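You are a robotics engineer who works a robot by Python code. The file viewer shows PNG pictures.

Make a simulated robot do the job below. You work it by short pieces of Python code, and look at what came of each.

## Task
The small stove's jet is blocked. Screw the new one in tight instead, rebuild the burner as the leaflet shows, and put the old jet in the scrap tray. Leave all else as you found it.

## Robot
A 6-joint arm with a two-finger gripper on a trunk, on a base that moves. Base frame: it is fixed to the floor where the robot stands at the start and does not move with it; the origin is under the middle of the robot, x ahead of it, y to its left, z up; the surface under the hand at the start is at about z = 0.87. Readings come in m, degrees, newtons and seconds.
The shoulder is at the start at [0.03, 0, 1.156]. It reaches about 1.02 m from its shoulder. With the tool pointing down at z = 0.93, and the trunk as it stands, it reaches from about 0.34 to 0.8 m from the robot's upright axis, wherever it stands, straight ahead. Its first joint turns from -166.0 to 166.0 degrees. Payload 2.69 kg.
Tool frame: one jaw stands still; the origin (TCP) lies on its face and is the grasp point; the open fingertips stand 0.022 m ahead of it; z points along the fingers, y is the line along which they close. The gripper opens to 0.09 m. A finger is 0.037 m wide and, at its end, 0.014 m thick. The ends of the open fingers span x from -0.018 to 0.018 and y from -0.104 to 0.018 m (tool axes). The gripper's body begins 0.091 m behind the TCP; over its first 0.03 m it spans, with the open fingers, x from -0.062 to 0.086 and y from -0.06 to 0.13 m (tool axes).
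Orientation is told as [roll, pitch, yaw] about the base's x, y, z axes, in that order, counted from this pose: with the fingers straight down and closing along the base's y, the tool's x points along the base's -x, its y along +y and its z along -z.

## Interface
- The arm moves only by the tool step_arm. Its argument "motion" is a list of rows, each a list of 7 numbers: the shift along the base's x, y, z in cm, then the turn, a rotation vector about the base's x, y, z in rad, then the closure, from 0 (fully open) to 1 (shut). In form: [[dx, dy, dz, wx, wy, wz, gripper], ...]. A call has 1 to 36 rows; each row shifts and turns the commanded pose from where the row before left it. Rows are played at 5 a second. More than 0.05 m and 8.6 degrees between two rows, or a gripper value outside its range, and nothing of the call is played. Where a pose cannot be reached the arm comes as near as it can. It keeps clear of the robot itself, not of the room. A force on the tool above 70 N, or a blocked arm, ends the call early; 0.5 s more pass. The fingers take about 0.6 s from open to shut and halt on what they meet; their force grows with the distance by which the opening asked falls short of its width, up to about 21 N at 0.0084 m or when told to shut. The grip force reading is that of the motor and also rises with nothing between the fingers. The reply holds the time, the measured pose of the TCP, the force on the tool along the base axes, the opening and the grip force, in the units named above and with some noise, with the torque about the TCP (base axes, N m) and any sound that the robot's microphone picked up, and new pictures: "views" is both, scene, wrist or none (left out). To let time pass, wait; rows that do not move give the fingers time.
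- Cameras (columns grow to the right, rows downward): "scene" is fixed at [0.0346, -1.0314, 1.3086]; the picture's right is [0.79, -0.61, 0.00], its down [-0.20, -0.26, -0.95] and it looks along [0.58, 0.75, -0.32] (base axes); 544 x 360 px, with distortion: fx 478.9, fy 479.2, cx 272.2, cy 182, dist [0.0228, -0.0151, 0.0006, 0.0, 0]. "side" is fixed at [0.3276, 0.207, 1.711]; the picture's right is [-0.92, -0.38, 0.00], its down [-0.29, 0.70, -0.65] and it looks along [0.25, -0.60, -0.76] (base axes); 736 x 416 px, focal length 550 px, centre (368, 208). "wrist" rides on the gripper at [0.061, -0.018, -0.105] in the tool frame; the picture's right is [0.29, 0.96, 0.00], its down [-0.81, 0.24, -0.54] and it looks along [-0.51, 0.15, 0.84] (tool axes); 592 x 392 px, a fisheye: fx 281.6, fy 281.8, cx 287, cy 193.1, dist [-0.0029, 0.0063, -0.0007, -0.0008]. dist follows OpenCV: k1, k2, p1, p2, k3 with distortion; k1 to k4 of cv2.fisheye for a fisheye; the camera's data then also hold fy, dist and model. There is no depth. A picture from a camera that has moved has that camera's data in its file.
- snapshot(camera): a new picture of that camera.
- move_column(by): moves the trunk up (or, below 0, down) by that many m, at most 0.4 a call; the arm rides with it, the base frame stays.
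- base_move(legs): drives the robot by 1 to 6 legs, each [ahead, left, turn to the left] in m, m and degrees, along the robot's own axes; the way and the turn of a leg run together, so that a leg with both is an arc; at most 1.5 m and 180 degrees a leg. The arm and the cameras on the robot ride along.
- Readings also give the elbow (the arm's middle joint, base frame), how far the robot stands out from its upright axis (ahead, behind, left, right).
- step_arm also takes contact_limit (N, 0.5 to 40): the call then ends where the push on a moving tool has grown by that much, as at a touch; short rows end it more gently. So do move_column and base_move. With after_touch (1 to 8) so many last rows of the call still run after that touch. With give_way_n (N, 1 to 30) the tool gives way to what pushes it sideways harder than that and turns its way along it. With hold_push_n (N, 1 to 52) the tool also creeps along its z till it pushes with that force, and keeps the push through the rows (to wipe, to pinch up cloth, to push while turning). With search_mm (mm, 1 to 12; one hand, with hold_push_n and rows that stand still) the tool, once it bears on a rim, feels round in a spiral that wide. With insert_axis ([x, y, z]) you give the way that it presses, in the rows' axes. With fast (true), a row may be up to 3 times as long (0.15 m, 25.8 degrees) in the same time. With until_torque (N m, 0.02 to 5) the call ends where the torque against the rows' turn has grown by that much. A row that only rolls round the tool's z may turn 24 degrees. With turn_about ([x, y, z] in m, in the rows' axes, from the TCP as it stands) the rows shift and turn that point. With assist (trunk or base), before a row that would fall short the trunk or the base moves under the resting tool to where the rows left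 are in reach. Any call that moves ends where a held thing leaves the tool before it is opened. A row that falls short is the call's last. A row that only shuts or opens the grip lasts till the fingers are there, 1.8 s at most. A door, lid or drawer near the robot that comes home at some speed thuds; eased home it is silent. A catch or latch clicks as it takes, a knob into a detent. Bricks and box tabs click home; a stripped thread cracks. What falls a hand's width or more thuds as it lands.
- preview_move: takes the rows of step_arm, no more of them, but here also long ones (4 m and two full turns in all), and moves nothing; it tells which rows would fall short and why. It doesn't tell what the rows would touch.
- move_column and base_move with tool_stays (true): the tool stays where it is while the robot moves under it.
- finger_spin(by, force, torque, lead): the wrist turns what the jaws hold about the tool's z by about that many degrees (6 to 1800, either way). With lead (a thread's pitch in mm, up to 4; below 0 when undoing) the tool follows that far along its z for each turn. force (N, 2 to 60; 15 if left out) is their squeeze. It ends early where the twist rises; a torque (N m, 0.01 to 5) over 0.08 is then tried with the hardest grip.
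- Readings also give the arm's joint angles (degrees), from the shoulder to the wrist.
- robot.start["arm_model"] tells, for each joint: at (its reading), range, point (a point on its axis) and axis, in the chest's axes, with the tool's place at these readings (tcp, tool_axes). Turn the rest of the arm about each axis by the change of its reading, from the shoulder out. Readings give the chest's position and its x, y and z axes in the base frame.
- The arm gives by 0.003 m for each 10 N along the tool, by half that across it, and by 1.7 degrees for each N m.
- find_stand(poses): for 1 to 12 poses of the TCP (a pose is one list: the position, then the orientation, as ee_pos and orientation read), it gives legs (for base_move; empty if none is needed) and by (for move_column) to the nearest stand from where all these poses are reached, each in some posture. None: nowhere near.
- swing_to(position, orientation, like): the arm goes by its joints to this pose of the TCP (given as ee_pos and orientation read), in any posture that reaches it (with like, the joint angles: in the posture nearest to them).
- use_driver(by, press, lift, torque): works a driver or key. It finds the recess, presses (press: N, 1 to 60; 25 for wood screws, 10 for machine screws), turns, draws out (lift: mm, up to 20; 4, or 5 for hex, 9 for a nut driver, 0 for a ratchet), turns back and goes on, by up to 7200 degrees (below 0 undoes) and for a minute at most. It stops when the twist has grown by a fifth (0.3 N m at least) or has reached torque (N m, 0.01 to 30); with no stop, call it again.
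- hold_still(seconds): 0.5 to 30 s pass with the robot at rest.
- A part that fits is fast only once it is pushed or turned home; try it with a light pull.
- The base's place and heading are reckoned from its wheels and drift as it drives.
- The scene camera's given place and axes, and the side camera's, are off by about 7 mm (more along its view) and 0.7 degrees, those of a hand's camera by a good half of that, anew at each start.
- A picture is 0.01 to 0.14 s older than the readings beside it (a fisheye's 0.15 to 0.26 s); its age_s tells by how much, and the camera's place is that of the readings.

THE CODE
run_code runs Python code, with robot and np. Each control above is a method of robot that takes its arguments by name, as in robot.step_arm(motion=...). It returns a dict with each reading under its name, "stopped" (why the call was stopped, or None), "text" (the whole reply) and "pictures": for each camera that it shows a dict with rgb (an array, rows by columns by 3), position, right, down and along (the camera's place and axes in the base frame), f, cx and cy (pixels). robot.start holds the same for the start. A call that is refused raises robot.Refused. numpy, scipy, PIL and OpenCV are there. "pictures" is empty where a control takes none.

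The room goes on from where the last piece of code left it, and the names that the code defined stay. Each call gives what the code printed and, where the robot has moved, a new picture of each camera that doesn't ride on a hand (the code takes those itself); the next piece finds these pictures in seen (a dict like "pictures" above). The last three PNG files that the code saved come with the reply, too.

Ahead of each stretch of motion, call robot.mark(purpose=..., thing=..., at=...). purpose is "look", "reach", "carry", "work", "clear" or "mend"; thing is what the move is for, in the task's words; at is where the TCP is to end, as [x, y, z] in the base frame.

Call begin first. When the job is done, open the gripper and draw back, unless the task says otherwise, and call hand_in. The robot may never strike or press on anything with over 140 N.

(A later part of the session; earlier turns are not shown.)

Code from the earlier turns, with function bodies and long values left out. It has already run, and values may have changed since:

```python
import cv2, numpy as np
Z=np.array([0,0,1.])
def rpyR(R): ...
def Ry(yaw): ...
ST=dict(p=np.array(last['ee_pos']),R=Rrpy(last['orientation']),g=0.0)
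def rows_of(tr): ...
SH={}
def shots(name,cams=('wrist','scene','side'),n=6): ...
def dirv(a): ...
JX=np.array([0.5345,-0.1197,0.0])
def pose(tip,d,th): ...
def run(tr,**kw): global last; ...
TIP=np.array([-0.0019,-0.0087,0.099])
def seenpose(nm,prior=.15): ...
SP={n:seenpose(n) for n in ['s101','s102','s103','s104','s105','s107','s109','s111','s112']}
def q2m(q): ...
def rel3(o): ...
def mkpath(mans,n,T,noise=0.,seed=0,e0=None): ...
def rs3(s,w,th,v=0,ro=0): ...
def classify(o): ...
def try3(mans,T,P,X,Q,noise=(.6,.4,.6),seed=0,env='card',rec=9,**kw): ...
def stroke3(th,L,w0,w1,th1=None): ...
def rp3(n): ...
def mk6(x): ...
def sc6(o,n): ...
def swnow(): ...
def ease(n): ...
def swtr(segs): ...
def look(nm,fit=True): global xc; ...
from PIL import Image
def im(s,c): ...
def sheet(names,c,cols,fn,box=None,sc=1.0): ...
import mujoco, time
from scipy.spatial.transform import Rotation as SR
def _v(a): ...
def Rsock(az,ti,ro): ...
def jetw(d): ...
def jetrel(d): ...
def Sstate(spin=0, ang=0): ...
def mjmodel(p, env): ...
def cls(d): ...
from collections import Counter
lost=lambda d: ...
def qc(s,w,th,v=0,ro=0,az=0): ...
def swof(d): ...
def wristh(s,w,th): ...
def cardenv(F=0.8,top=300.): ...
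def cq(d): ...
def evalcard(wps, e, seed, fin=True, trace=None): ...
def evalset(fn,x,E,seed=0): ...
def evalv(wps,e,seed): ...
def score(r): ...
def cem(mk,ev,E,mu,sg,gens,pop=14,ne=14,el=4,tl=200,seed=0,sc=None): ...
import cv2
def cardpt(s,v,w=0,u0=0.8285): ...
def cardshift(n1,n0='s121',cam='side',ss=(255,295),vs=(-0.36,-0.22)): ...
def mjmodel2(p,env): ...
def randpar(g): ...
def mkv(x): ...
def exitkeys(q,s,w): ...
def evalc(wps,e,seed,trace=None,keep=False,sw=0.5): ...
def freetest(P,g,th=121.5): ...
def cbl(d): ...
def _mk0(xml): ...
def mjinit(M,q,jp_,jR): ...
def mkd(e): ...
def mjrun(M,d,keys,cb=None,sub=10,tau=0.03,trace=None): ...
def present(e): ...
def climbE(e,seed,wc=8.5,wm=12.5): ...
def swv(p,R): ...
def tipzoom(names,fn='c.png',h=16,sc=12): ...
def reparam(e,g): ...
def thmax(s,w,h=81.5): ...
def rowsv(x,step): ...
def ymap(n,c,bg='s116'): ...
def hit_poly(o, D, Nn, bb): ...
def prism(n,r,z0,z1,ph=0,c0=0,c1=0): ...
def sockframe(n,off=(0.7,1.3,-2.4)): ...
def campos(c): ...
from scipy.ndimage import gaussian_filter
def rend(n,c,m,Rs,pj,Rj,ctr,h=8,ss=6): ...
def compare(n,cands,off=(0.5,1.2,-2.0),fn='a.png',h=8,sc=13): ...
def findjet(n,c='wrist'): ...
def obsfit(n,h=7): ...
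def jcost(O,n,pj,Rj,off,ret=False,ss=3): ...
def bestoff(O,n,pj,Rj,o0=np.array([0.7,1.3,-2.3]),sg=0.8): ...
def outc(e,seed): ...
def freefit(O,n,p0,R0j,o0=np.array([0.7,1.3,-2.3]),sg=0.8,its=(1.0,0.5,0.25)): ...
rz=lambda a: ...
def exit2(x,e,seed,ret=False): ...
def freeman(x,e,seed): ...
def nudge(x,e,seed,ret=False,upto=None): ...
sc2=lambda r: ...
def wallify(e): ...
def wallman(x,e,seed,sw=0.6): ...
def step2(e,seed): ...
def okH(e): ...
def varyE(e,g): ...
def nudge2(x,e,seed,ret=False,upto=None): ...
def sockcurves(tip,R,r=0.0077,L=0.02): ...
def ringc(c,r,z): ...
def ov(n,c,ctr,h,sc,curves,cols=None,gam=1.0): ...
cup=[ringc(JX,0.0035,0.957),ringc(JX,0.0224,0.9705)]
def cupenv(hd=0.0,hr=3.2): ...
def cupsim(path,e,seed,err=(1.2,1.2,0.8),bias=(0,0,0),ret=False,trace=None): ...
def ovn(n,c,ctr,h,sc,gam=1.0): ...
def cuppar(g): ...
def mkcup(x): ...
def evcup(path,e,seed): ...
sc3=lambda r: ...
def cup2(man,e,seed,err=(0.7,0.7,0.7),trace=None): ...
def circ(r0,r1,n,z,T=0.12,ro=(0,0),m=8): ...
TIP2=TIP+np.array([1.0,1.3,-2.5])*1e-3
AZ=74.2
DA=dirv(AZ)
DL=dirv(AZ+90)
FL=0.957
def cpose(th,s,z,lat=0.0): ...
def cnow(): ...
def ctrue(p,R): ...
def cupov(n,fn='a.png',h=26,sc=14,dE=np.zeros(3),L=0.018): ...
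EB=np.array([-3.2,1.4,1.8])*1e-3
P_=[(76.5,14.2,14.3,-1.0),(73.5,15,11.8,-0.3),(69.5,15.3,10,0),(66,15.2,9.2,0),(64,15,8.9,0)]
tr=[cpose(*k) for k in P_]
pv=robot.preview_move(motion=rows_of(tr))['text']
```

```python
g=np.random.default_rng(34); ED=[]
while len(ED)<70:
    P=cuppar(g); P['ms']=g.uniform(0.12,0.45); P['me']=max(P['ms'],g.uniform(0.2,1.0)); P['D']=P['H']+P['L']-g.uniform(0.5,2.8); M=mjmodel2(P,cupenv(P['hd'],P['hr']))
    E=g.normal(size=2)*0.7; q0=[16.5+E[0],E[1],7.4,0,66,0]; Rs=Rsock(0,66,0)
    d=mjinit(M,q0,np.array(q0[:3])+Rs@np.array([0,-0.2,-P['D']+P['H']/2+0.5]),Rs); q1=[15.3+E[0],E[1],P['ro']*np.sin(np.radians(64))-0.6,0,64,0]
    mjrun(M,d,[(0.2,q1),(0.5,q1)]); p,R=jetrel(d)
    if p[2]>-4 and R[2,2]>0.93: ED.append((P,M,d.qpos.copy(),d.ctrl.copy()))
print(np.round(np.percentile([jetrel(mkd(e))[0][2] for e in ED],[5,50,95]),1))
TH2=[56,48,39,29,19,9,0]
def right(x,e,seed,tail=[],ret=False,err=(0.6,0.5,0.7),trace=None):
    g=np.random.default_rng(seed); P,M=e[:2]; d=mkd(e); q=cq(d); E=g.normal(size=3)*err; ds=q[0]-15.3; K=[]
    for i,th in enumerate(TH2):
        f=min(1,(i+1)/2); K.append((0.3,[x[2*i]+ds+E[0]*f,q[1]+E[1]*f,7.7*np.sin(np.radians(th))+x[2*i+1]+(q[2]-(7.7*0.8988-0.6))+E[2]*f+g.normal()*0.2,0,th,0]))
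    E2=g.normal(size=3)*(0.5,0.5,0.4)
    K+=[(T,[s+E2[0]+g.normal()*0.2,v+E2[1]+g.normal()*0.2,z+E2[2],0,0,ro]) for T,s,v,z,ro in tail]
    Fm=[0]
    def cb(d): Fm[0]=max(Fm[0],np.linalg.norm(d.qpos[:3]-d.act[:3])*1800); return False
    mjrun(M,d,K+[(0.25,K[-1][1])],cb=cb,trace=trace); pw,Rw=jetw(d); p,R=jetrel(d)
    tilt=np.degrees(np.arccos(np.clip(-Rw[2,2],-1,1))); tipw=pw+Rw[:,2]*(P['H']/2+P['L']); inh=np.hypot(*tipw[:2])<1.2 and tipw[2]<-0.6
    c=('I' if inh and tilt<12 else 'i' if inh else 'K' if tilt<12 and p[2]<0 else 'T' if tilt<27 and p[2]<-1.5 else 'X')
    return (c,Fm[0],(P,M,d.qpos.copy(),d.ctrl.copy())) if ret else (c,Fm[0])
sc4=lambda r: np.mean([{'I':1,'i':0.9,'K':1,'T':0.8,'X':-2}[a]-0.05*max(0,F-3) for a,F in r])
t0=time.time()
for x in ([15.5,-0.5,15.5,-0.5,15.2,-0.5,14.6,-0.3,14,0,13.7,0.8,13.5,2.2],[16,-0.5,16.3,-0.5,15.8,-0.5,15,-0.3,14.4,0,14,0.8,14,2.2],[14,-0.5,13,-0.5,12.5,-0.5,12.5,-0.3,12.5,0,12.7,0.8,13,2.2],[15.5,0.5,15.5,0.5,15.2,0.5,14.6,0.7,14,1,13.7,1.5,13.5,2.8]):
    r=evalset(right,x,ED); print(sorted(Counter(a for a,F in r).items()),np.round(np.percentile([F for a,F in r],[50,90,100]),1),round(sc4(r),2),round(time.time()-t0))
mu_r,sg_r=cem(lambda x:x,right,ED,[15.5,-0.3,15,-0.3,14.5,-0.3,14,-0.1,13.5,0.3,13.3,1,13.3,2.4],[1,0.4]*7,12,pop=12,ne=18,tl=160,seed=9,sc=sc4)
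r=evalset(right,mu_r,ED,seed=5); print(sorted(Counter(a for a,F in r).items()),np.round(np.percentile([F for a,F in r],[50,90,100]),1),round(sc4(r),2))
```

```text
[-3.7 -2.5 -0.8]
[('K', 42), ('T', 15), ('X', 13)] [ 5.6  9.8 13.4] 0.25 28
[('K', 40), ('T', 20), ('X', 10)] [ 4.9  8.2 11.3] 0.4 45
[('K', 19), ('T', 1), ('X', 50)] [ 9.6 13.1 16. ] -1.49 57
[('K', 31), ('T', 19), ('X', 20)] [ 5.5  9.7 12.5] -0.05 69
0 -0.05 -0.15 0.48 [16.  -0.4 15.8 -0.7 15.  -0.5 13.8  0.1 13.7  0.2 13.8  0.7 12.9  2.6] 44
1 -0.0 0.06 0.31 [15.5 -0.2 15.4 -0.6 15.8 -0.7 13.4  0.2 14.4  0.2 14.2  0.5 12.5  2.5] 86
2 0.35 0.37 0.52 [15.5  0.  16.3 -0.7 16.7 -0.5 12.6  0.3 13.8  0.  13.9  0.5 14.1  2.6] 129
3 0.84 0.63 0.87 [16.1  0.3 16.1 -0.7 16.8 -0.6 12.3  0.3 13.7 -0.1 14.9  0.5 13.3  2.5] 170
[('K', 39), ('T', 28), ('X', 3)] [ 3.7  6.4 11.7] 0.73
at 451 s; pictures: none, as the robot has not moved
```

```python
def cupenv2(rw=22.4):
    g=''
    for a in (-36,-18,0,18,36):
        r=rw+2; g+=f'<geom type="box" size="0.002 0.0042 0.012" pos="{r*np.cos(np.radians(a))*1e-3} {r*np.sin(np.radians(a))*1e-3} 0.0015" euler="0 0 {a}" class="e"/>'
    return ('',g+'<geom type="plane" size="0.1 0.1 0.01" class="e"/>')
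g=np.random.default_rng(35); EF=[]
for e in ED:
    P=dict(e[0]); P['ns']=0; M=mjmodel2(P,cupenv2()); EF.append((P,M,e[2],e[3]))
def right2(x,e,seed,ret=False,err=(0.6,0.5,0.7),trace=None):
    g=np.random.default_rng(seed); P,M=e[:2]; d=mkd(e); q=cq(d); E=g.normal(size=3)*err; ds=q[0]-15.3; K=[]
    for i,(th,s,c) in enumerate(x):
        f=min(1,(i+1)/2); K.append((0.25,[s+ds+E[0]*f,q[1]+E[1]*f,7.7*np.sin(np.radians(abs(th)))+c+(q[2]-(7.7*0.8988-0.6))+E[2]*f+g.normal()*0.2,0,th,0]))
    Fm=[0]
    def cb(d): Fm[0]=max(Fm[0],np.linalg.norm(d.qpos[:3]-d.act[:3])*1800); return False
    mjrun(M,d,K+[(0.2,K[-1][1])],cb=cb,trace=trace); pw,Rw=jetw(d); p,R=jetrel(d)
    tilt=np.degrees(np.arccos(np.clip(-Rw[2,2],-1,1)))
    c=('K' if tilt<12 and p[2]<0 else 'T' if tilt<27 and p[2]<-1.5 else 'X')
    return (c,Fm[0],(P,M,d.qpos.copy(),d.ctrl.copy())) if ret else (c,Fm[0])
hug=lambda th,o=0.5: 22.4-7.7*np.cos(np.radians(th))+o
tests={'hug':[(th,hug(th),c) for th,c in ((58,-0.3),(50,-0.5),(40,-0.6),(30,-0.5),(20,0),(10,1),(0,2.6))],
 'hug-back30':[(58,hug(58),-0.3),(50,hug(50),-0.5),(40,hug(40),-0.6),(30,hug(30),-0.6),(30,9,-0.3),(15,10,0.8),(0,11.5,2.6)],
 'hug-back38':[(58,hug(58),-0.3),(50,hug(50),-0.5),(38,hug(38),-0.6),(38,9,-0.3),(25,10,-0.1),(12,11.5,1),(0,13,2.6)],
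 'hug-back22':[(58,hug(58),-0.3),(48,hug(48),-0.5),(35,hug(35),-0.6),(22,hug(22),-0.3),(22,10,0.3),(10,10.8,1.4),(0,11.7,2.8)],
 'hug-high':[(th,hug(th),c) for th,c in ((58,-0.3),(50,-0.5),(40,-0.6),(30,-0.3),(20,1.0),(10,2.5),(0,3.8))],
 'hug-high2':[(58,hug(58),-0.3),(50,hug(50),-0.5),(40,hug(40),-0.6),(30,hug(30),-0.6),(22,13,1.0),(10,11,2.5),(0,12,3.8)]}
t0=time.time()
for k,x in tests.items():
    r=evalset(right2,x,EF); print(k,sorted(Counter(a for a,F in r).items()),np.round(np.percentile([F for a,F in r],[50,90,100]),1),round(sc4(r),2),round(time.time()-t0))
    print('    X:',[(round(e[0]['af'],1),e[0]['ct'],e[0]['cb'],round(e[0]['me'],1)) for e,(a,F) in zip(EF,r) if a=='X'][:8])
```

```text
hug [('K', 35), ('T', 25), ('X', 10)] [ 3.9  6.  21.2] 0.39 7
    X: [(9.8, np.float64(1.0), np.float64(1.0), 0.8), (10.4, np.float64(1.0), np.float64(1.0), 0.8), (10.6, np.float64(1.0), np.float64(1.0), 0.7), (10.2, np.float64(1.0), np.float64(0.0), 0.6), (10.3, np.float64(1.0), np.float64(1.5), 0.7), (9.9, np.float64(1.0), np.float64(0.0), 0.3), (10.4, np.float64(1.0), np.float64(1.0), 1.0), (10.1, np.float64(0.5), np.float64(0.0), 0.6)]
hug-back30 [('K', 48), ('T', 21), ('X', 1)] [ 3.7  6.5 12. ] 0.82 12
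    X: [(10.6, np.float64(1.0), np.float64(1.0), 0.7)]
hug-back38 [('K', 52), ('T', 15), ('X', 3)] [4.1 6.7 8.8] 0.76 16
    X: [(10.4, np.float64(1.0), np.float64(1.0), 0.8), (10.6, np.float64(1.0), np.float64(1.0), 0.7), (10.4, np.float64(1.0), np.float64(1.0), 1.0)]
hug-back22 [('K', 47), ('T', 20), ('X', 3)] [ 3.9  7.2 15.1] 0.71 22
    X: [(9.8, np.float64(1.0), np.float64(1.0), 0.8), (10.6, np.float64(1.0), np.float64(1.0), 0.7), (10.4, np.float64(1.0), np.float64(1.0), 1.0)]
hug-high [('K', 33), ('T', 29), ('X', 8)] [ 2.9  5.4 19.1] 0.5 27
    X: [(9.8, np.float64(1.0), np.float64(1.0), 0.8), (10.4, np.float64(1.0), np.float64(1.0), 0.8), (10.6, np.float64(1.0), np.float64(1.0), 0.7), (10.2, np.float64(1.0), np.float64(0.0), 0.6), (9.9, np.float64(1.0), np.float64(0.0), 0.3), (10.1, np.float64(0.5), np.float64(0.0), 0.6), (10.5, np.float64(1.0), np.float64(1.0), 0.4), (10.0, np.float64(0.0), np.float64(0.0), 0.6)]
hug-high2 [('K', 39), ('T', 24), ('X', 7)] [ 3.1  5.5 19.1] 0.56 31
    X: [(9.8, np.float64(1.0), np.float64(1.0), 0.8), (10.4, np.float64(1.0), np.float64(1.0), 0.8), (10.6, np.float64(1.0), np.float64(1.0), 0.7), (10.2, np.float64(1.0), np.float64(0.0), 0.6), (10.4, np.float64(1.0), np.float64(1.0), 1.0), (10.1, np.float64(0.5), np.float64(0.0), 0.6), (10.0, np.float64(0.0), np.float64(0.0), 0.6)]
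at 451 s; pictures: none, as the robot has not moved
```

```python
def mkr(x):
    o,c1,c2,tb,c3,sb,tb2,c4,s5,c5,s6,c6=x
    return [(58,hug(58,o),c1),(48,hug(48,o),c1),((48+tb)/2,hug((48+tb)/2,o),c2),(tb,hug(tb,o),c3),(tb2,sb,c4),(tb2/2,s5,c5),(0,s6,c6)]
x0=[0.5,-0.4,-0.6,30,-0.6,9,30,-0.3,10,0.8,11.5,2.8]
mu_r2,sg_r2=cem(mkr,right2,EF,x0,[0.6,0.3,0.3,3,0.4,1.5,3,0.5,1.2,0.6,1.2,0.5],14,pop=12,ne=24,tl=230,seed=10,sc=sc4)
for x in (x0,mu_r2):
    r=evalset(right2,mkr(x),EF*2,seed=5); print(sorted(Counter(a for a,F in r).items()),np.round(np.percentile([F for a,F in r],[50,90,100]),1),round(sc4(r),2))
print(np.round(mkr(mu_r2),1))
```

```text
0 0.88 0.82 0.9 [ 0.2 -0.5 -0.7 28.3 -0.6  9.1 29.7 -0.2  9.4  0.8 11.6  2.7] 19
1 0.85 0.81 0.89 [ 0.1 -0.5 -0.5 28.2 -0.7  9.1 30.5 -0.3  9.4  0.9 12.8  2.4] 39
2 0.93 0.9 0.94 [-0.  -0.5 -0.5 29.2 -0.9  9.5 30.5 -0.   9.3  0.9 13.1  2.6] 58
3 0.94 0.91 0.95 [-0.2 -0.4 -0.4 29.3 -0.7 10.  30.5  0.   9.   1.  13.8  2.7] 75
4 0.94 0.88 0.94 [-0.1 -0.4 -0.4 27.1 -0.6 10.1 29.6  0.1  8.9  1.  14.1  2.5] 89
5 0.88 0.78 0.9 [-0.2 -0.4 -0.3 28.4 -0.8  9.2 29.9  0.3  8.9  1.2 15.   2.8] 101
6 0.95 0.92 0.96 [-0.1 -0.5 -0.3 28.2 -0.5  9.5 30.   0.3  8.6  1.  14.9  2.5] 113
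7 0.93 0.92 0.94 [-0.  -0.4 -0.2 29.5 -0.7  9.9 30.9  0.4  8.5  1.2 14.6  2.4] 125
8 0.93 0.92 0.94 [ 0.2 -0.4 -0.1 29.2 -0.5 10.2 31.1  0.5  8.1  1.3 14.3  2.4] 137
9 0.94 0.94 0.95 [ 0.2 -0.5 -0.2 29.2 -0.4 10.  31.8  0.4  8.8  1.3 14.5  2.5] 150
10 0.94 0.94 0.96 [ 0.2 -0.5 -0.1 27.2 -0.4 10.1 31.2  0.4  7.8  1.3 14.5  2.4] 165
11 0.96 0.96 0.97 [ 0.1 -0.5 -0.2 28.5 -0.2 10.3 31.3  0.5  7.7  1.6 14.7  2.3] 187
12 0.97 0.96 0.97 [ 0.1 -0.5 -0.3 28.3 -0.2 10.1 31.4  0.5  7.7  1.7 14.5  2.2] 219
13 0.98 0.97 0.98 [ 0.1 -0.5 -0.3 29.5 -0.3 10.1 30.9  0.6  7.3  1.9 14.3  2.3] 246
[('K', 103), ('T', 34), ('X', 3)] [ 3.7  8.3 14.7] 0.81
[('K', 137), ('T', 3)] [ 2.8  5.6 14.2] 0.96
[[58.  18.4 -0.5]
 [48.  17.3 -0.5]
 [38.8 16.5 -0.3]
 [29.5 15.8 -0.3]
 [30.9 10.1  0.6]
 [15.5  7.3  1.9]
 [ 0.  14.3  2.3]]
at 451 s; pictures: none, as the robot has not moved
```

```python
EB=np.array([-3.7,1.5,-0.8])*1e-3
print(ctrue(ST['p'],ST['R']))
zc=lambda th,c: 7.7*np.sin(np.radians(th))+c
P_=[(62,16.6,zc(62,-0.4),0.3),(58,hug(58,0.1),zc(58,-0.4),0)]+[(th,hug(th,0.1),zc(th,c),0) for th,c in ((53,-0.4),(48,-0.4),(43,-0.35),(38,-0.3),(33.5,-0.3),(30,-0.3))]
tr=[cpose(*k) for k in P_]; pv=robot.preview_move(motion=rows_of(tr))['text']; print(pv)
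robot.mark(purpose='carry',thing='new jet',at=[float(x) for x in tr[-1][0]])
r=run(tr,contact_limit=7); shots('s131'); print(ctrue(*SH['s131']['cmd'][:2])); cupov('s131')
try: SP['s131']=seenpose('s131')
except Exception as e: print(e)
```

```text
[64.  15.   6.3  0.5]
every row is in reach
t 453.9 pos [0.5266, -0.1461, 1.048] ori [31.6, -0.2, -16.1] F [-0.2, -1.8, 0.1] T [-0.15, -0.03, -0.03] gap 0.0167 gf 20.6 J [12.1, 23.5, 0.0, 116.2, 44.9, 47.6, -29.8] stop stopped in row 8: the force on the tool changed by as much as was asked; the commanded pose now lies on the row's line, as far along as the tool got
   > joints allow a turn about the tool's z of: [200.0, -140.0]
   > stopped in row 8: the force on the tool changed by as much as was asked; the commanded pose now lies on the row's line, as far along as the tool got
   cmd [ 0.5303 -0.146   1.0486] [ 30.    0.  -15.8] err mm [-3.652  -0.1179 -0.6215]
   stopped at [ 0.5264 -0.1465  1.0475]
[31.5 16.5  3.6  3. ]
s131 n [15, 24] seen-cmd uvz [0.6 0.6 1.3] rms 0.20
at 454 s; pictures: scene, side, a.png, b.png
```

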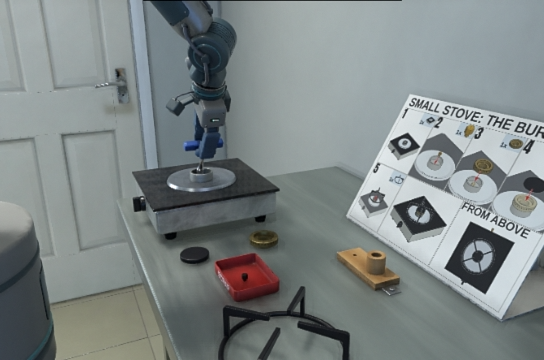

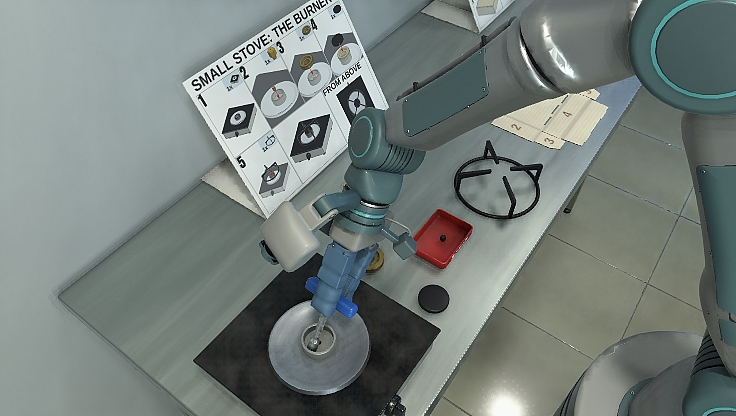

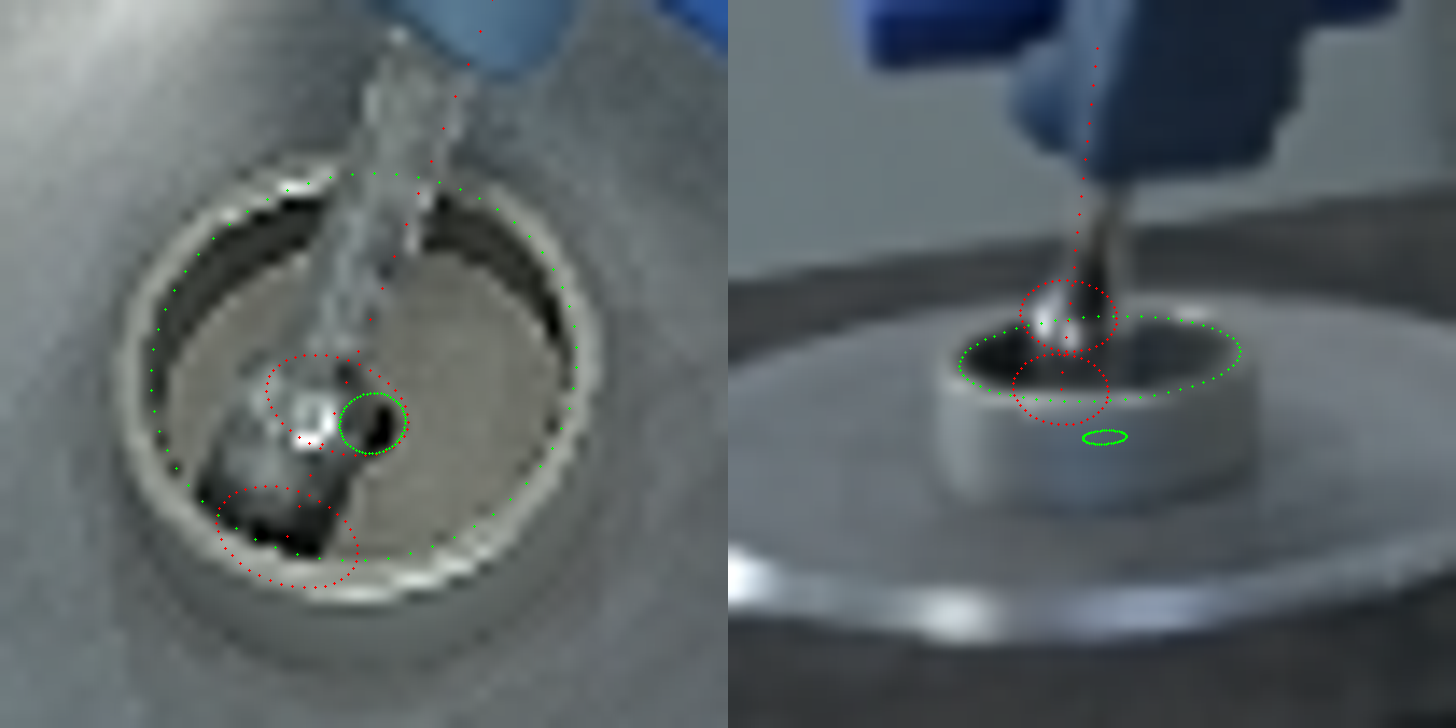

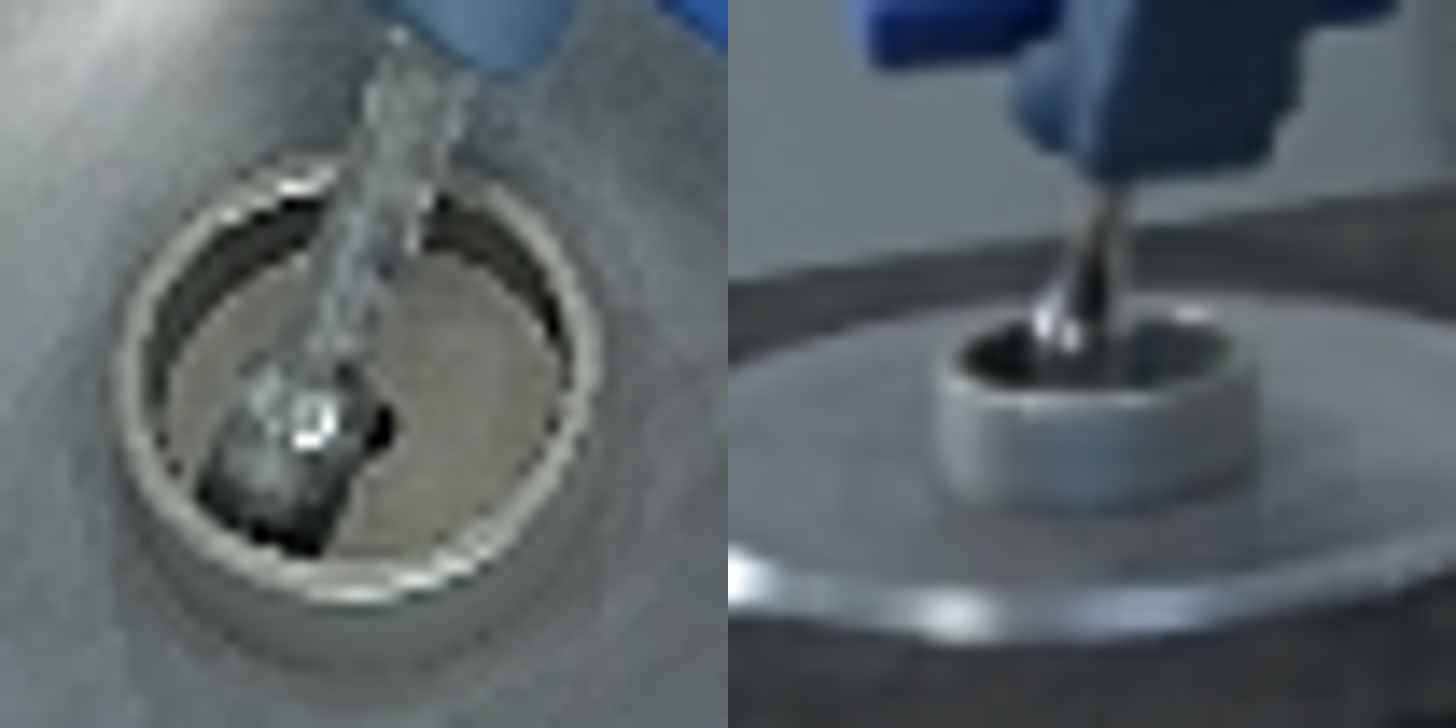

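```python
a,b=cpose(33.5,hug(33.5,0.1),zc(33.5,-0.3)),cpose(30,hug(30,0.1),zc(30,-0.3)); f=(33.5-31.5)/3.5
pold=a[0]+(b[0]-a[0])*f; print('old-frame',np.round(pold,4),'ST',np.round(ST['p'],4),np.round(rpyR(ST['R']),2) if 'rpyR' in globals() and rpyR.__code__.co_argcount==1 and False else '')
print(np.round(np.degrees(SR.from_matrix(ST['R']@pose(np.zeros(3),AZ,31.5)[1].T).as_rotvec()),2))
EB=EB+(pold-ST['p']); print(np.round(EB*1e3,1), ctrue(ST['p'],ST['R']))
cupov('s131')
def handle_shift(n1,n0):
    def blue(n):
        A=SH[n]['wrist']['rgb'].astype(float); return gaussian_filter(np.clip((A[...,2]-1.5*A[...,1])/(A[...,2]+15)*6-0.3,0,1),0.7)[50:280,210:350].astype(np.float32)
    A,B=blue(n0),blue(n1); W=np.eye(2,3,dtype=np.float32); _,W=cv2.findTransformECC(A,B,W,cv2.MOTION_EUCLIDEAN,(3,100,1e-6),None,1)
    return np.round(W@[70,115,1]-[70,115],2),round(float(np.degrees(np.arctan2(W[1,0],W[0,0]))),2)
for n in ('s127','s128','s129','s130','s131'): print(n,handle_shift(n,'s97'),SH[n]['r']['finger_gap'])
Image.fromarray(np.hstack([im(n,'wrist')[40:280,200:380] for n in ('s97','s130','s131')])).resize((1620,720),Image.LANCZOS).save('c.png')
```

```text
old-frame [ 0.5297 -0.148   1.0476] ST [ 0.5264 -0.1465  1.0475] 
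[-0.08 -0.24 -0.23]
[-0.5 -0.  -0.7] [31.5 15.9  3.7 -0.6]
s127 (array([ 1.66, -0.51]), 0.27) 0.0171
s128 (array([ 1.04, -0.85]), 0.15) 0.0171
s129 (array([1.16, 0.21]), -0.03) 0.0171
s130 (array([0.06, 0.76]), -0.02) 0.0171
s131 (array([ 0.65, -0.53]), -0.04) 0.0167
at 454 s; pictures: a.png, b.png, c.png
```

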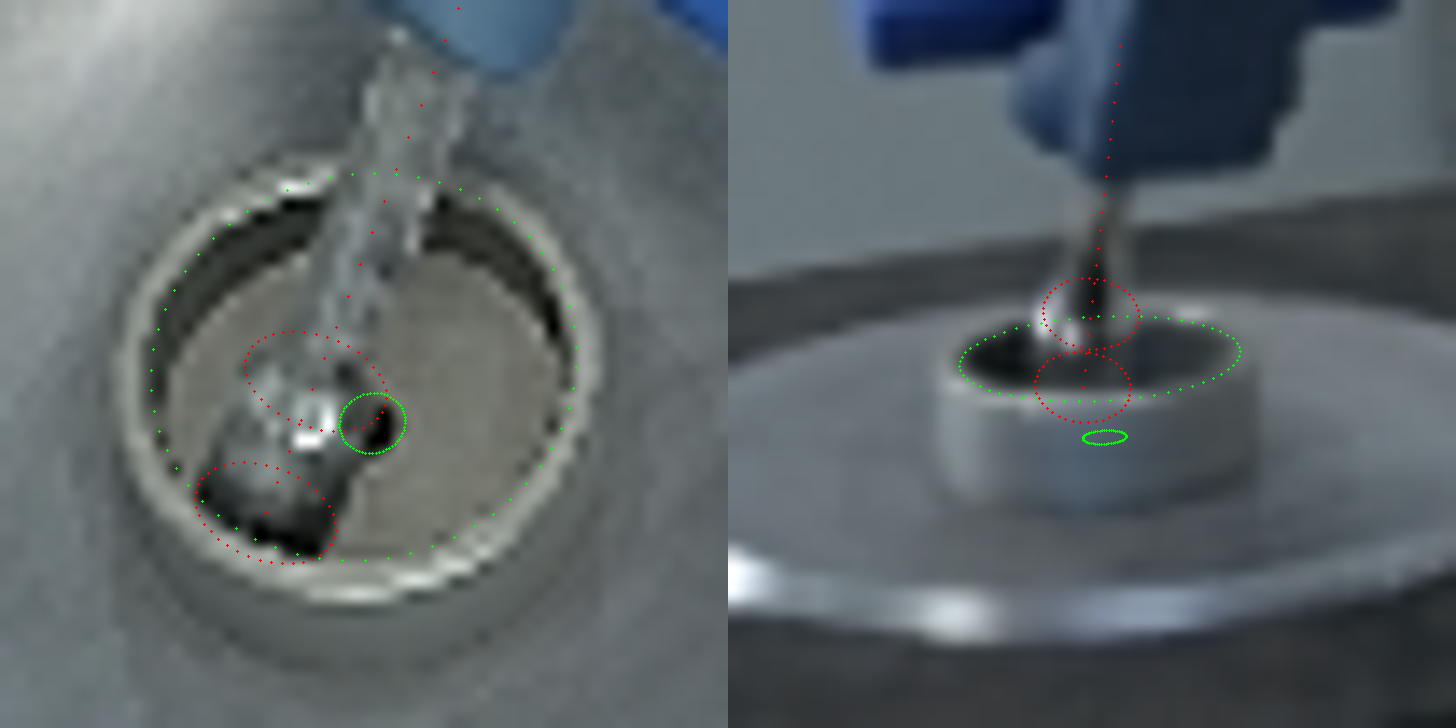

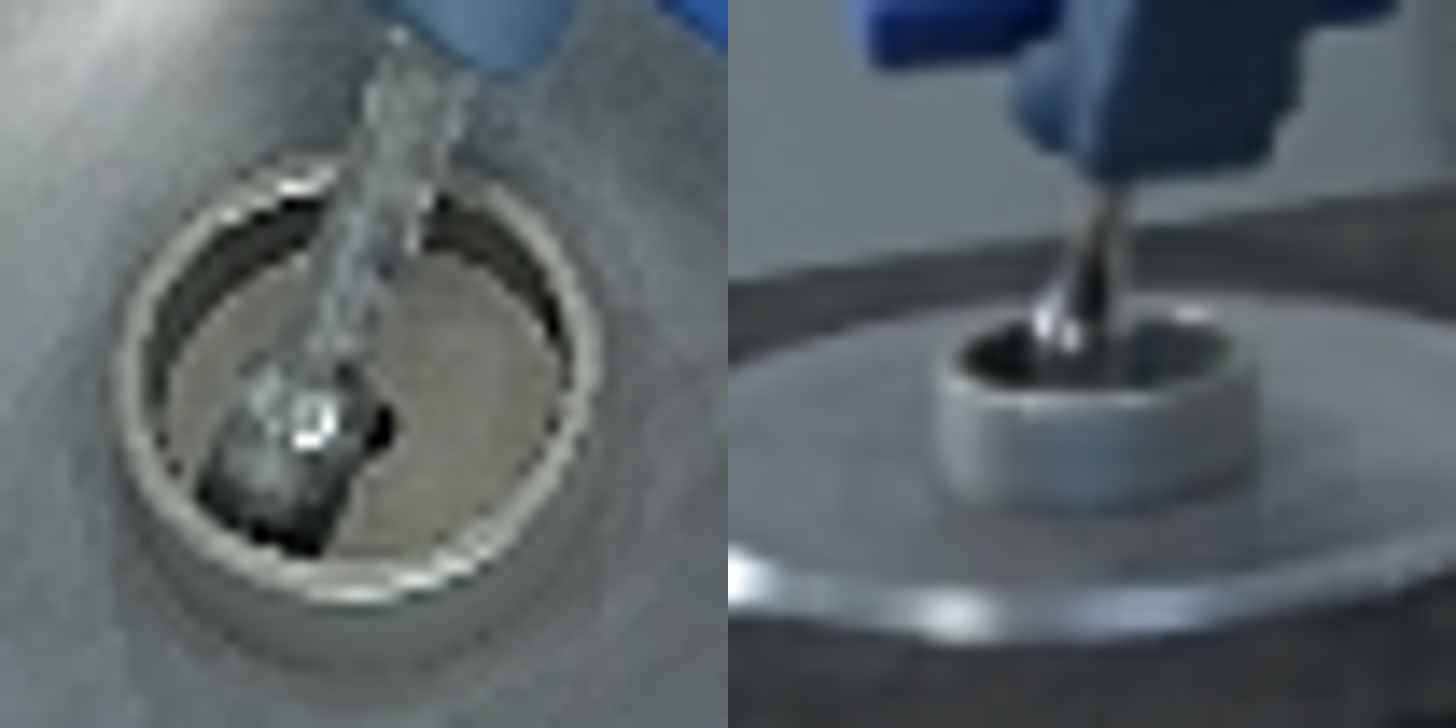

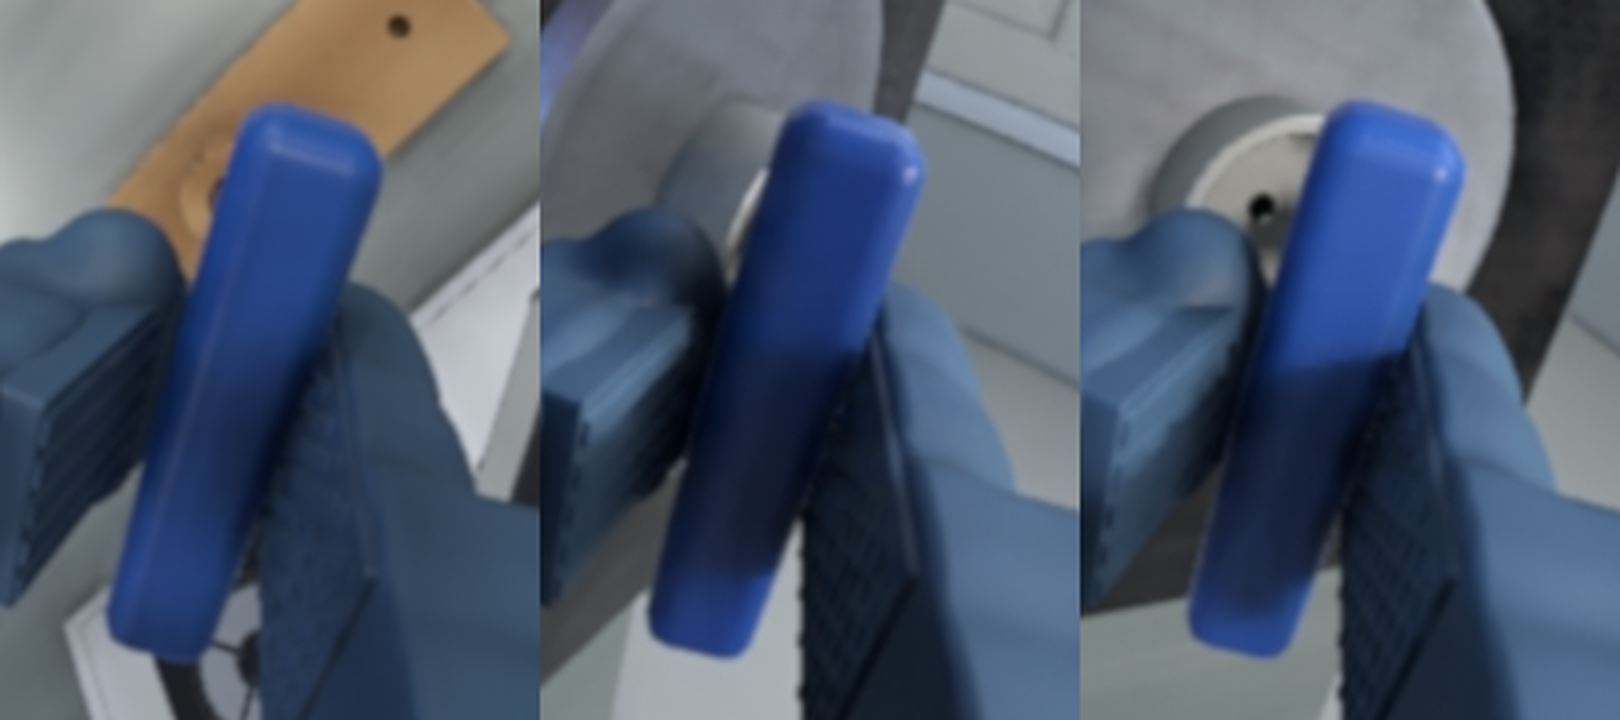

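```python
def cupenv3(hd,hr):
    g=''
    for a in (-18,0,18):
        r=24.4; g+=f'<geom type="box" size="0.002 0.0042 0.012" pos="{r*np.cos(np.radians(a))*1e-3} {r*np.sin(np.radians(a))*1e-3} 0.0015" euler="0 0 {a}" class="e"/>'
    g+=f'<geom type="plane" size="0.1 0.1 0.01" pos="0 0 {-hd*1e-3}" class="e"/>'
    for k in range(8):
        a=k*45; r=hr+11; w=0.011 if k==0 else 0.006
        g+=f'<geom type="box" size="0.011 {w} 0.004" pos="{r*np.cos(np.radians(a))*1e-3} {r*np.sin(np.radians(a))*1e-3} -0.004" euler="0 0 {a}" class="e"/>'
    return ('',g)
EG=[]
for i,e in enumerate(EF):
    c,F,e2=right2([(58,hug(58,0.1),-0.4),(48,hug(48,0.3),-0.4),(39,hug(39,0.6),-0.3),(31.5,hug(31.5,1.0),-0.2)],e,i,ret=True,err=(0.3,0.4,0.5))
    P=dict(e2[0]); p,R=jetrel(mkd(e2))
    if p[2]<-1.5: EG.append((P,mjmodel2(P,cupenv3(P['hd'],P['hr'])),e2[2],e2[3]))
print(len(EG),np.round(np.percentile([jetrel(mkd(e))[0][2] for e in EG],[5,50,95]),1))
def rest_(K0,e,seed,ret=False,err=(0.6,0.6,0.6)):
    g=np.random.default_rng(seed); P,M=e[:2]; d=mkd(e); E=g.normal(size=3)*err; Fm=[0]
    K=[(T,[s+E[0]+g.normal()*0.25,v+E[1]+g.normal()*0.25,7.7*np.sin(np.radians(th))+c+E[2]+g.normal()*0.2,0,th,ro]) for T,th,s,v,c,ro in K0]
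    def cb(d): Fm[0]=max(Fm[0],np.linalg.norm(d.qpos[:3]-d.act[:3])*1800); return False
    mjrun(M,d,K+[(0.2,K[-1][1])],cb=cb); pw,Rw=jetw(d); p,R=jetrel(d)
    tilt=np.degrees(np.arccos(np.clip(-Rw[2,2],-1,1))); tipw=pw+Rw[:,2]*(P['H']/2+P['L']); inh=np.hypot(*tipw[:2])<1.2 and tipw[2]<-0.6
    c=('I' if inh and tilt<12 else 'i' if inh else 'K' if tilt<12 and p[2]<0 else 'T' if tilt<27 and p[2]<-1.5 else 'X')
    return (c,Fm[0],(P,M,d.qpos.copy(),d.ctrl.copy())) if ret else (c,Fm[0])
up=[(0.3,31,10.1,0,0.6,0),(0.35,15.5,7.3,0,1.9,0)]
sp=lambda r0,r1,n,z,ro=(0,0),sg=1: [(T,0,sg*a,sg*b,z_,r_) for T,a,b,z_,r_ in circ(r0,r1,n,z,ro=ro,T=0.1)]
t0=time.time()
tests={'up13':up+[(0.35,0,13,0,2.6,0)],'up11':up+[(0.35,0,11,0,2.6,0)],'up8':up+[(0.35,0,8,0,2.8,0)],
 'up13 drag':up+[(0.35,0,13,0,2.6,0),(0.7,0,-3.5,0,3,0),(0.25,0,0,0,3,0)],
 'direct drag':up+[(0.5,0,-1,0,3,0),(0.2,0,-3.5,0,3,0),(0.25,0,0,0,3,0)],
 'up13 drag spiral':up+[(0.35,0,13,0,2.6,0),(0.7,0,-3.5,0,3,0)]+sp(3.5,1,2,3,(0,180),-1)+[(0.2,0,0,0,3,180)]}
for k,x in tests.items():
    r=evalset(rest_,x,EG); print(k,sorted(Counter(a for a,F in r).items()),np.round(np.percentile([F for a,F in r],[50,90,100]),1),round(time.time()-t0))
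```

```text
65 [-4.9 -3.8 -2.6]
up13 [('K', 62), ('T', 3)] [2.8 4.  9.3] 2
up11 [('K', 54), ('T', 10), ('X', 1)] [2.9 4.  9. ] 5
up8 [('K', 32), ('T', 26), ('X', 7)] [3.1 4.9 8.6] 8
up13 drag [('I', 48), ('K', 14), ('T', 2), ('X', 1)] [ 2.8  4.  11. ] 13
direct drag [('I', 51), ('K', 6), ('T', 7), ('X', 1)] [ 3.3  6.  12.5] 17
up13 drag spiral [('I', 59), ('K', 2), ('T', 1), ('X', 1), ('i', 2)] [ 2.9  4.  11. ] 25
at 454 s; pictures: none, as the robot has not moved
```

```python
P_=[(th,s,zc(th,c),l) for th,s,c,l in ((31.2,13,0.2,-0.3),(30,10.1,0.6,0),(25,8.8,1.05,0),(20,7.8,1.5,0),(15.5,7.3,1.9,0),(10.3,9.2,2.1,0),(5.2,11.2,2.35,0),(0,13,2.6,0))]
tr=[cpose(*k) for k in P_]; pv=robot.preview_move(motion=rows_of(tr))['text']; print(pv)
robot.mark(purpose='carry',thing='new jet',at=[float(x) for x in tr[-1][0]])
r=run(tr,contact_limit=8); shots('s132'); print(ctrue(*SH['s132']['cmd'][:2])); cupov('s132',L=0.0165)
try: SP['s132']=seenpose('s132')
except Exception as e: print(e)
Image.fromarray(im('s132','wrist')[40:200,200:380]).resize((900,800),Image.LANCZOS).save('c.png')
```

```text
every row is in reach
t 457.6 pos [0.5395, -0.1009, 1.0557] ori [0.6, 0.0, -16.0] F [0.4, 0.0, 0.3] T [0.04, 0.0, 0.01] gap 0.0172 gf 21.3 J [-7.1, 24.1, 0.0, 106.7, 0.7, 48.8, 22.3] stop None
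   > joints allow a turn about the tool's z of: [150.0, -190.0]
   cmd [ 0.5396 -0.0998  1.0568] [  0.    0.  -15.8] err mm [-0.1391 -1.1211 -1.1126]
[ 0.  13.   2.6  0. ]
s132 n [25, 23] seen-cmd uvz [1.2 0.7 0.3] rms 0.35
at 458 s; pictures: scene, side, a.png, b.png, c.png
```

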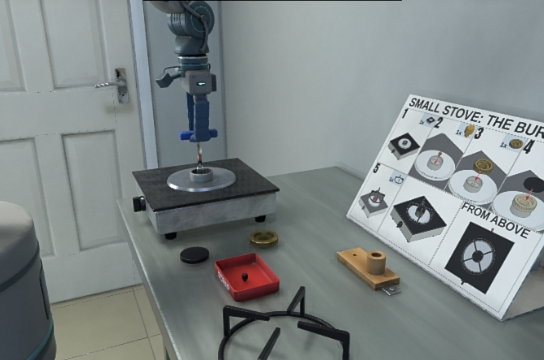

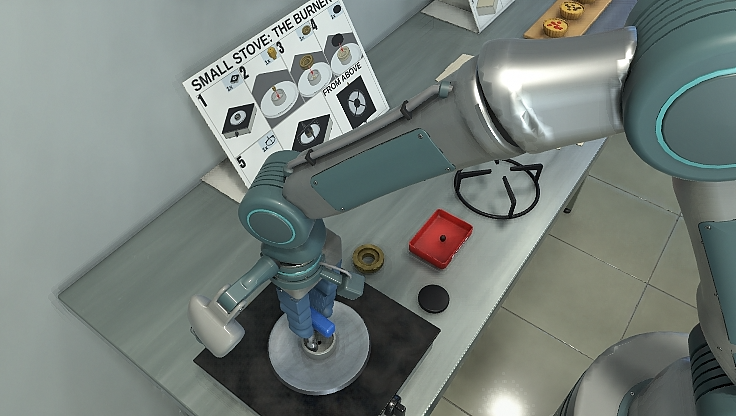

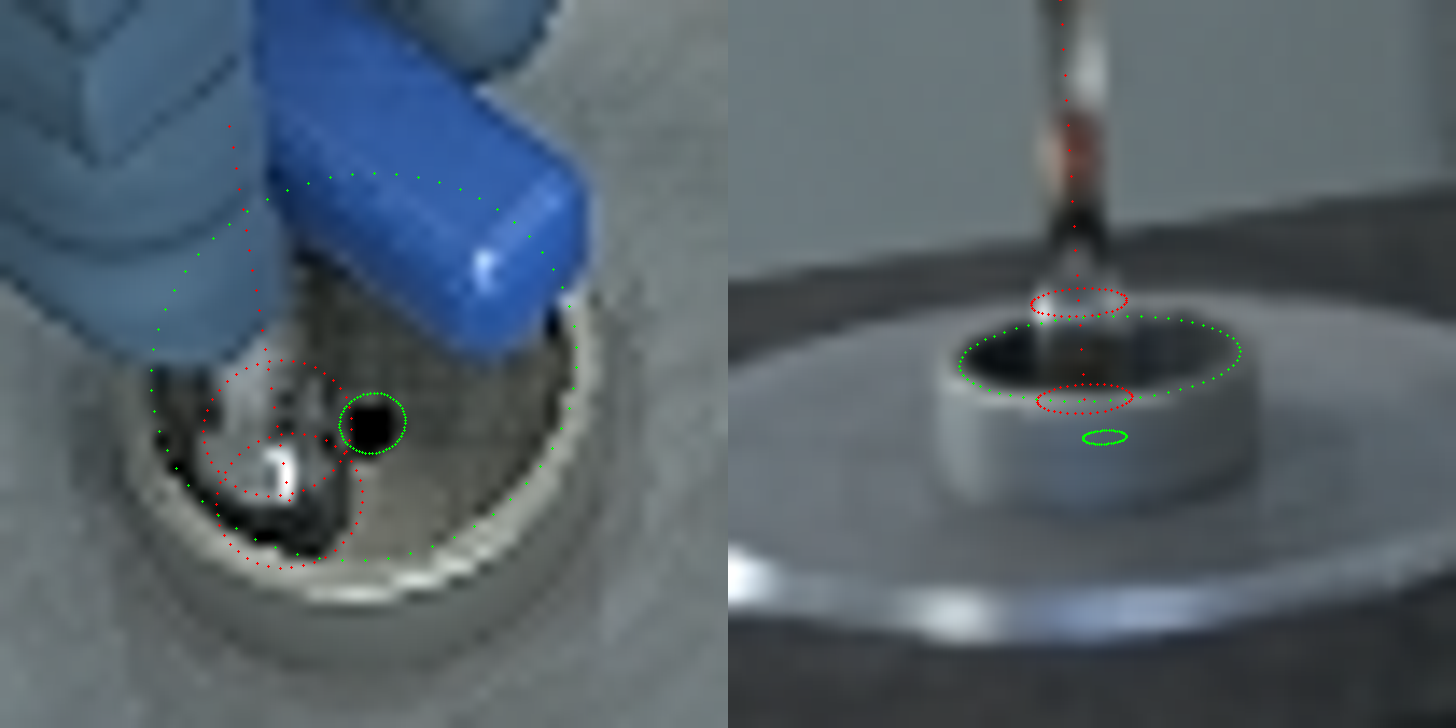

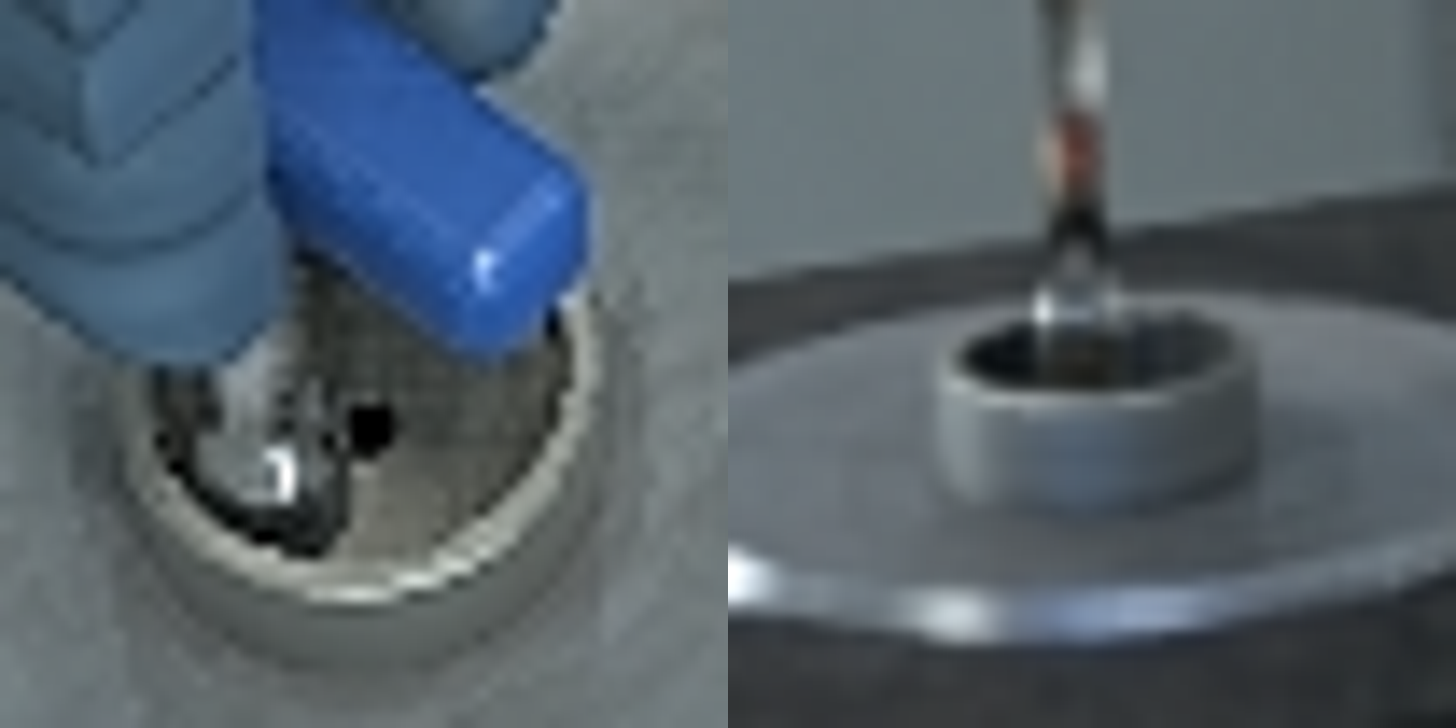

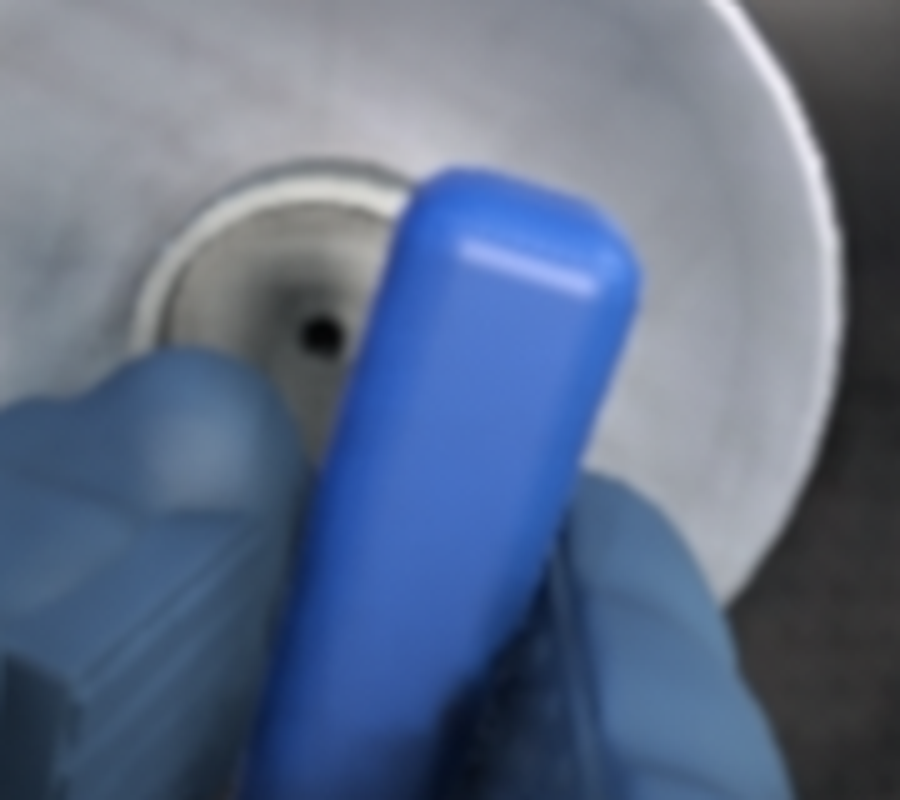

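```python
EB=EB+DL*(-0.65e-3)
def vpose(s,lat,z,yaw):
    R=Ry(yaw); M_=np.array([JX[0],JX[1],FL])+(DA*s+DL*lat+Z*z)*1e-3
    return (M_-EB-R@TIP2,R,1.0)
print(np.abs(Ry(-15.8)-cpose(0,0,0)[1]).max(), ctrue(ST['p'],ST['R']))
K=[(11,-0.3,2.9,-15.8),(7.5,0,3,-15.8),(4,0,3,-15.8),(1,0,3,-15.8),(-1.5,0,3,-15.8),(-3.4,0,3,-15.8)]
for i in range(1,25):
    r_=3.4+(1.0-3.4)*i/24; a=2*np.pi*i/12; K.append((-r_*np.cos(a),-r_*np.sin(a),3,-15.8+183.8*i/24))
K.append((0,0,3,168))
tr=[vpose(*k) for k in K]; pv=robot.preview_move(motion=rows_of(tr))['text']; print(pv)
robot.mark(purpose='carry',thing='new jet',at=[float(x) for x in tr[-1][0]])
r=run(tr,contact_limit=6); shots('s133'); print(ctrue(*SH['s133']['cmd'][:2])); cupov('s133',L=0.0165)
try: SP['s133']=seenpose('s133')
except Exception as e: print(e)
```

```text
5.551115123125783e-17 [ 0.  13.   2.6 -0.6]
every row is in reach
t 459.9 pos [0.5354, -0.1145, 1.0547] ori [1.2, 0.0, -9.1] F [0.2, 2.8, -1.4] T [0.13, 0.03, -0.12] gap 0.0172 gf 20.5 J [-5.4, 23.1, 0.0, 108.3, 1.5, 48.1, 13.2] stop stopped in row 9: the force on the tool changed by as much as was asked; the commanded pose now lies on the row's line, as far along as the tool got
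   > joints allow a turn about the tool's z of: [160.0, -180.0]
   > stopped in row 9: the force on the tool changed by as much as was asked; the commanded pose now lies on the row's line, as far along as the tool got
   cmd [ 0.5337 -0.1269  1.0572] [  0.   0. 168.] err mm [ 1.7331 12.4016 -2.5126]
   stopped at [ 0.5354 -0.1145  1.0553]
[ 1.3 -0.   0.9 -1.2]
s133 n [23, 23] seen-cmd uvz [-1.1  1.3  1.1] rms 0.36
at 460 s; pictures: scene, side, a.png, b.png
```

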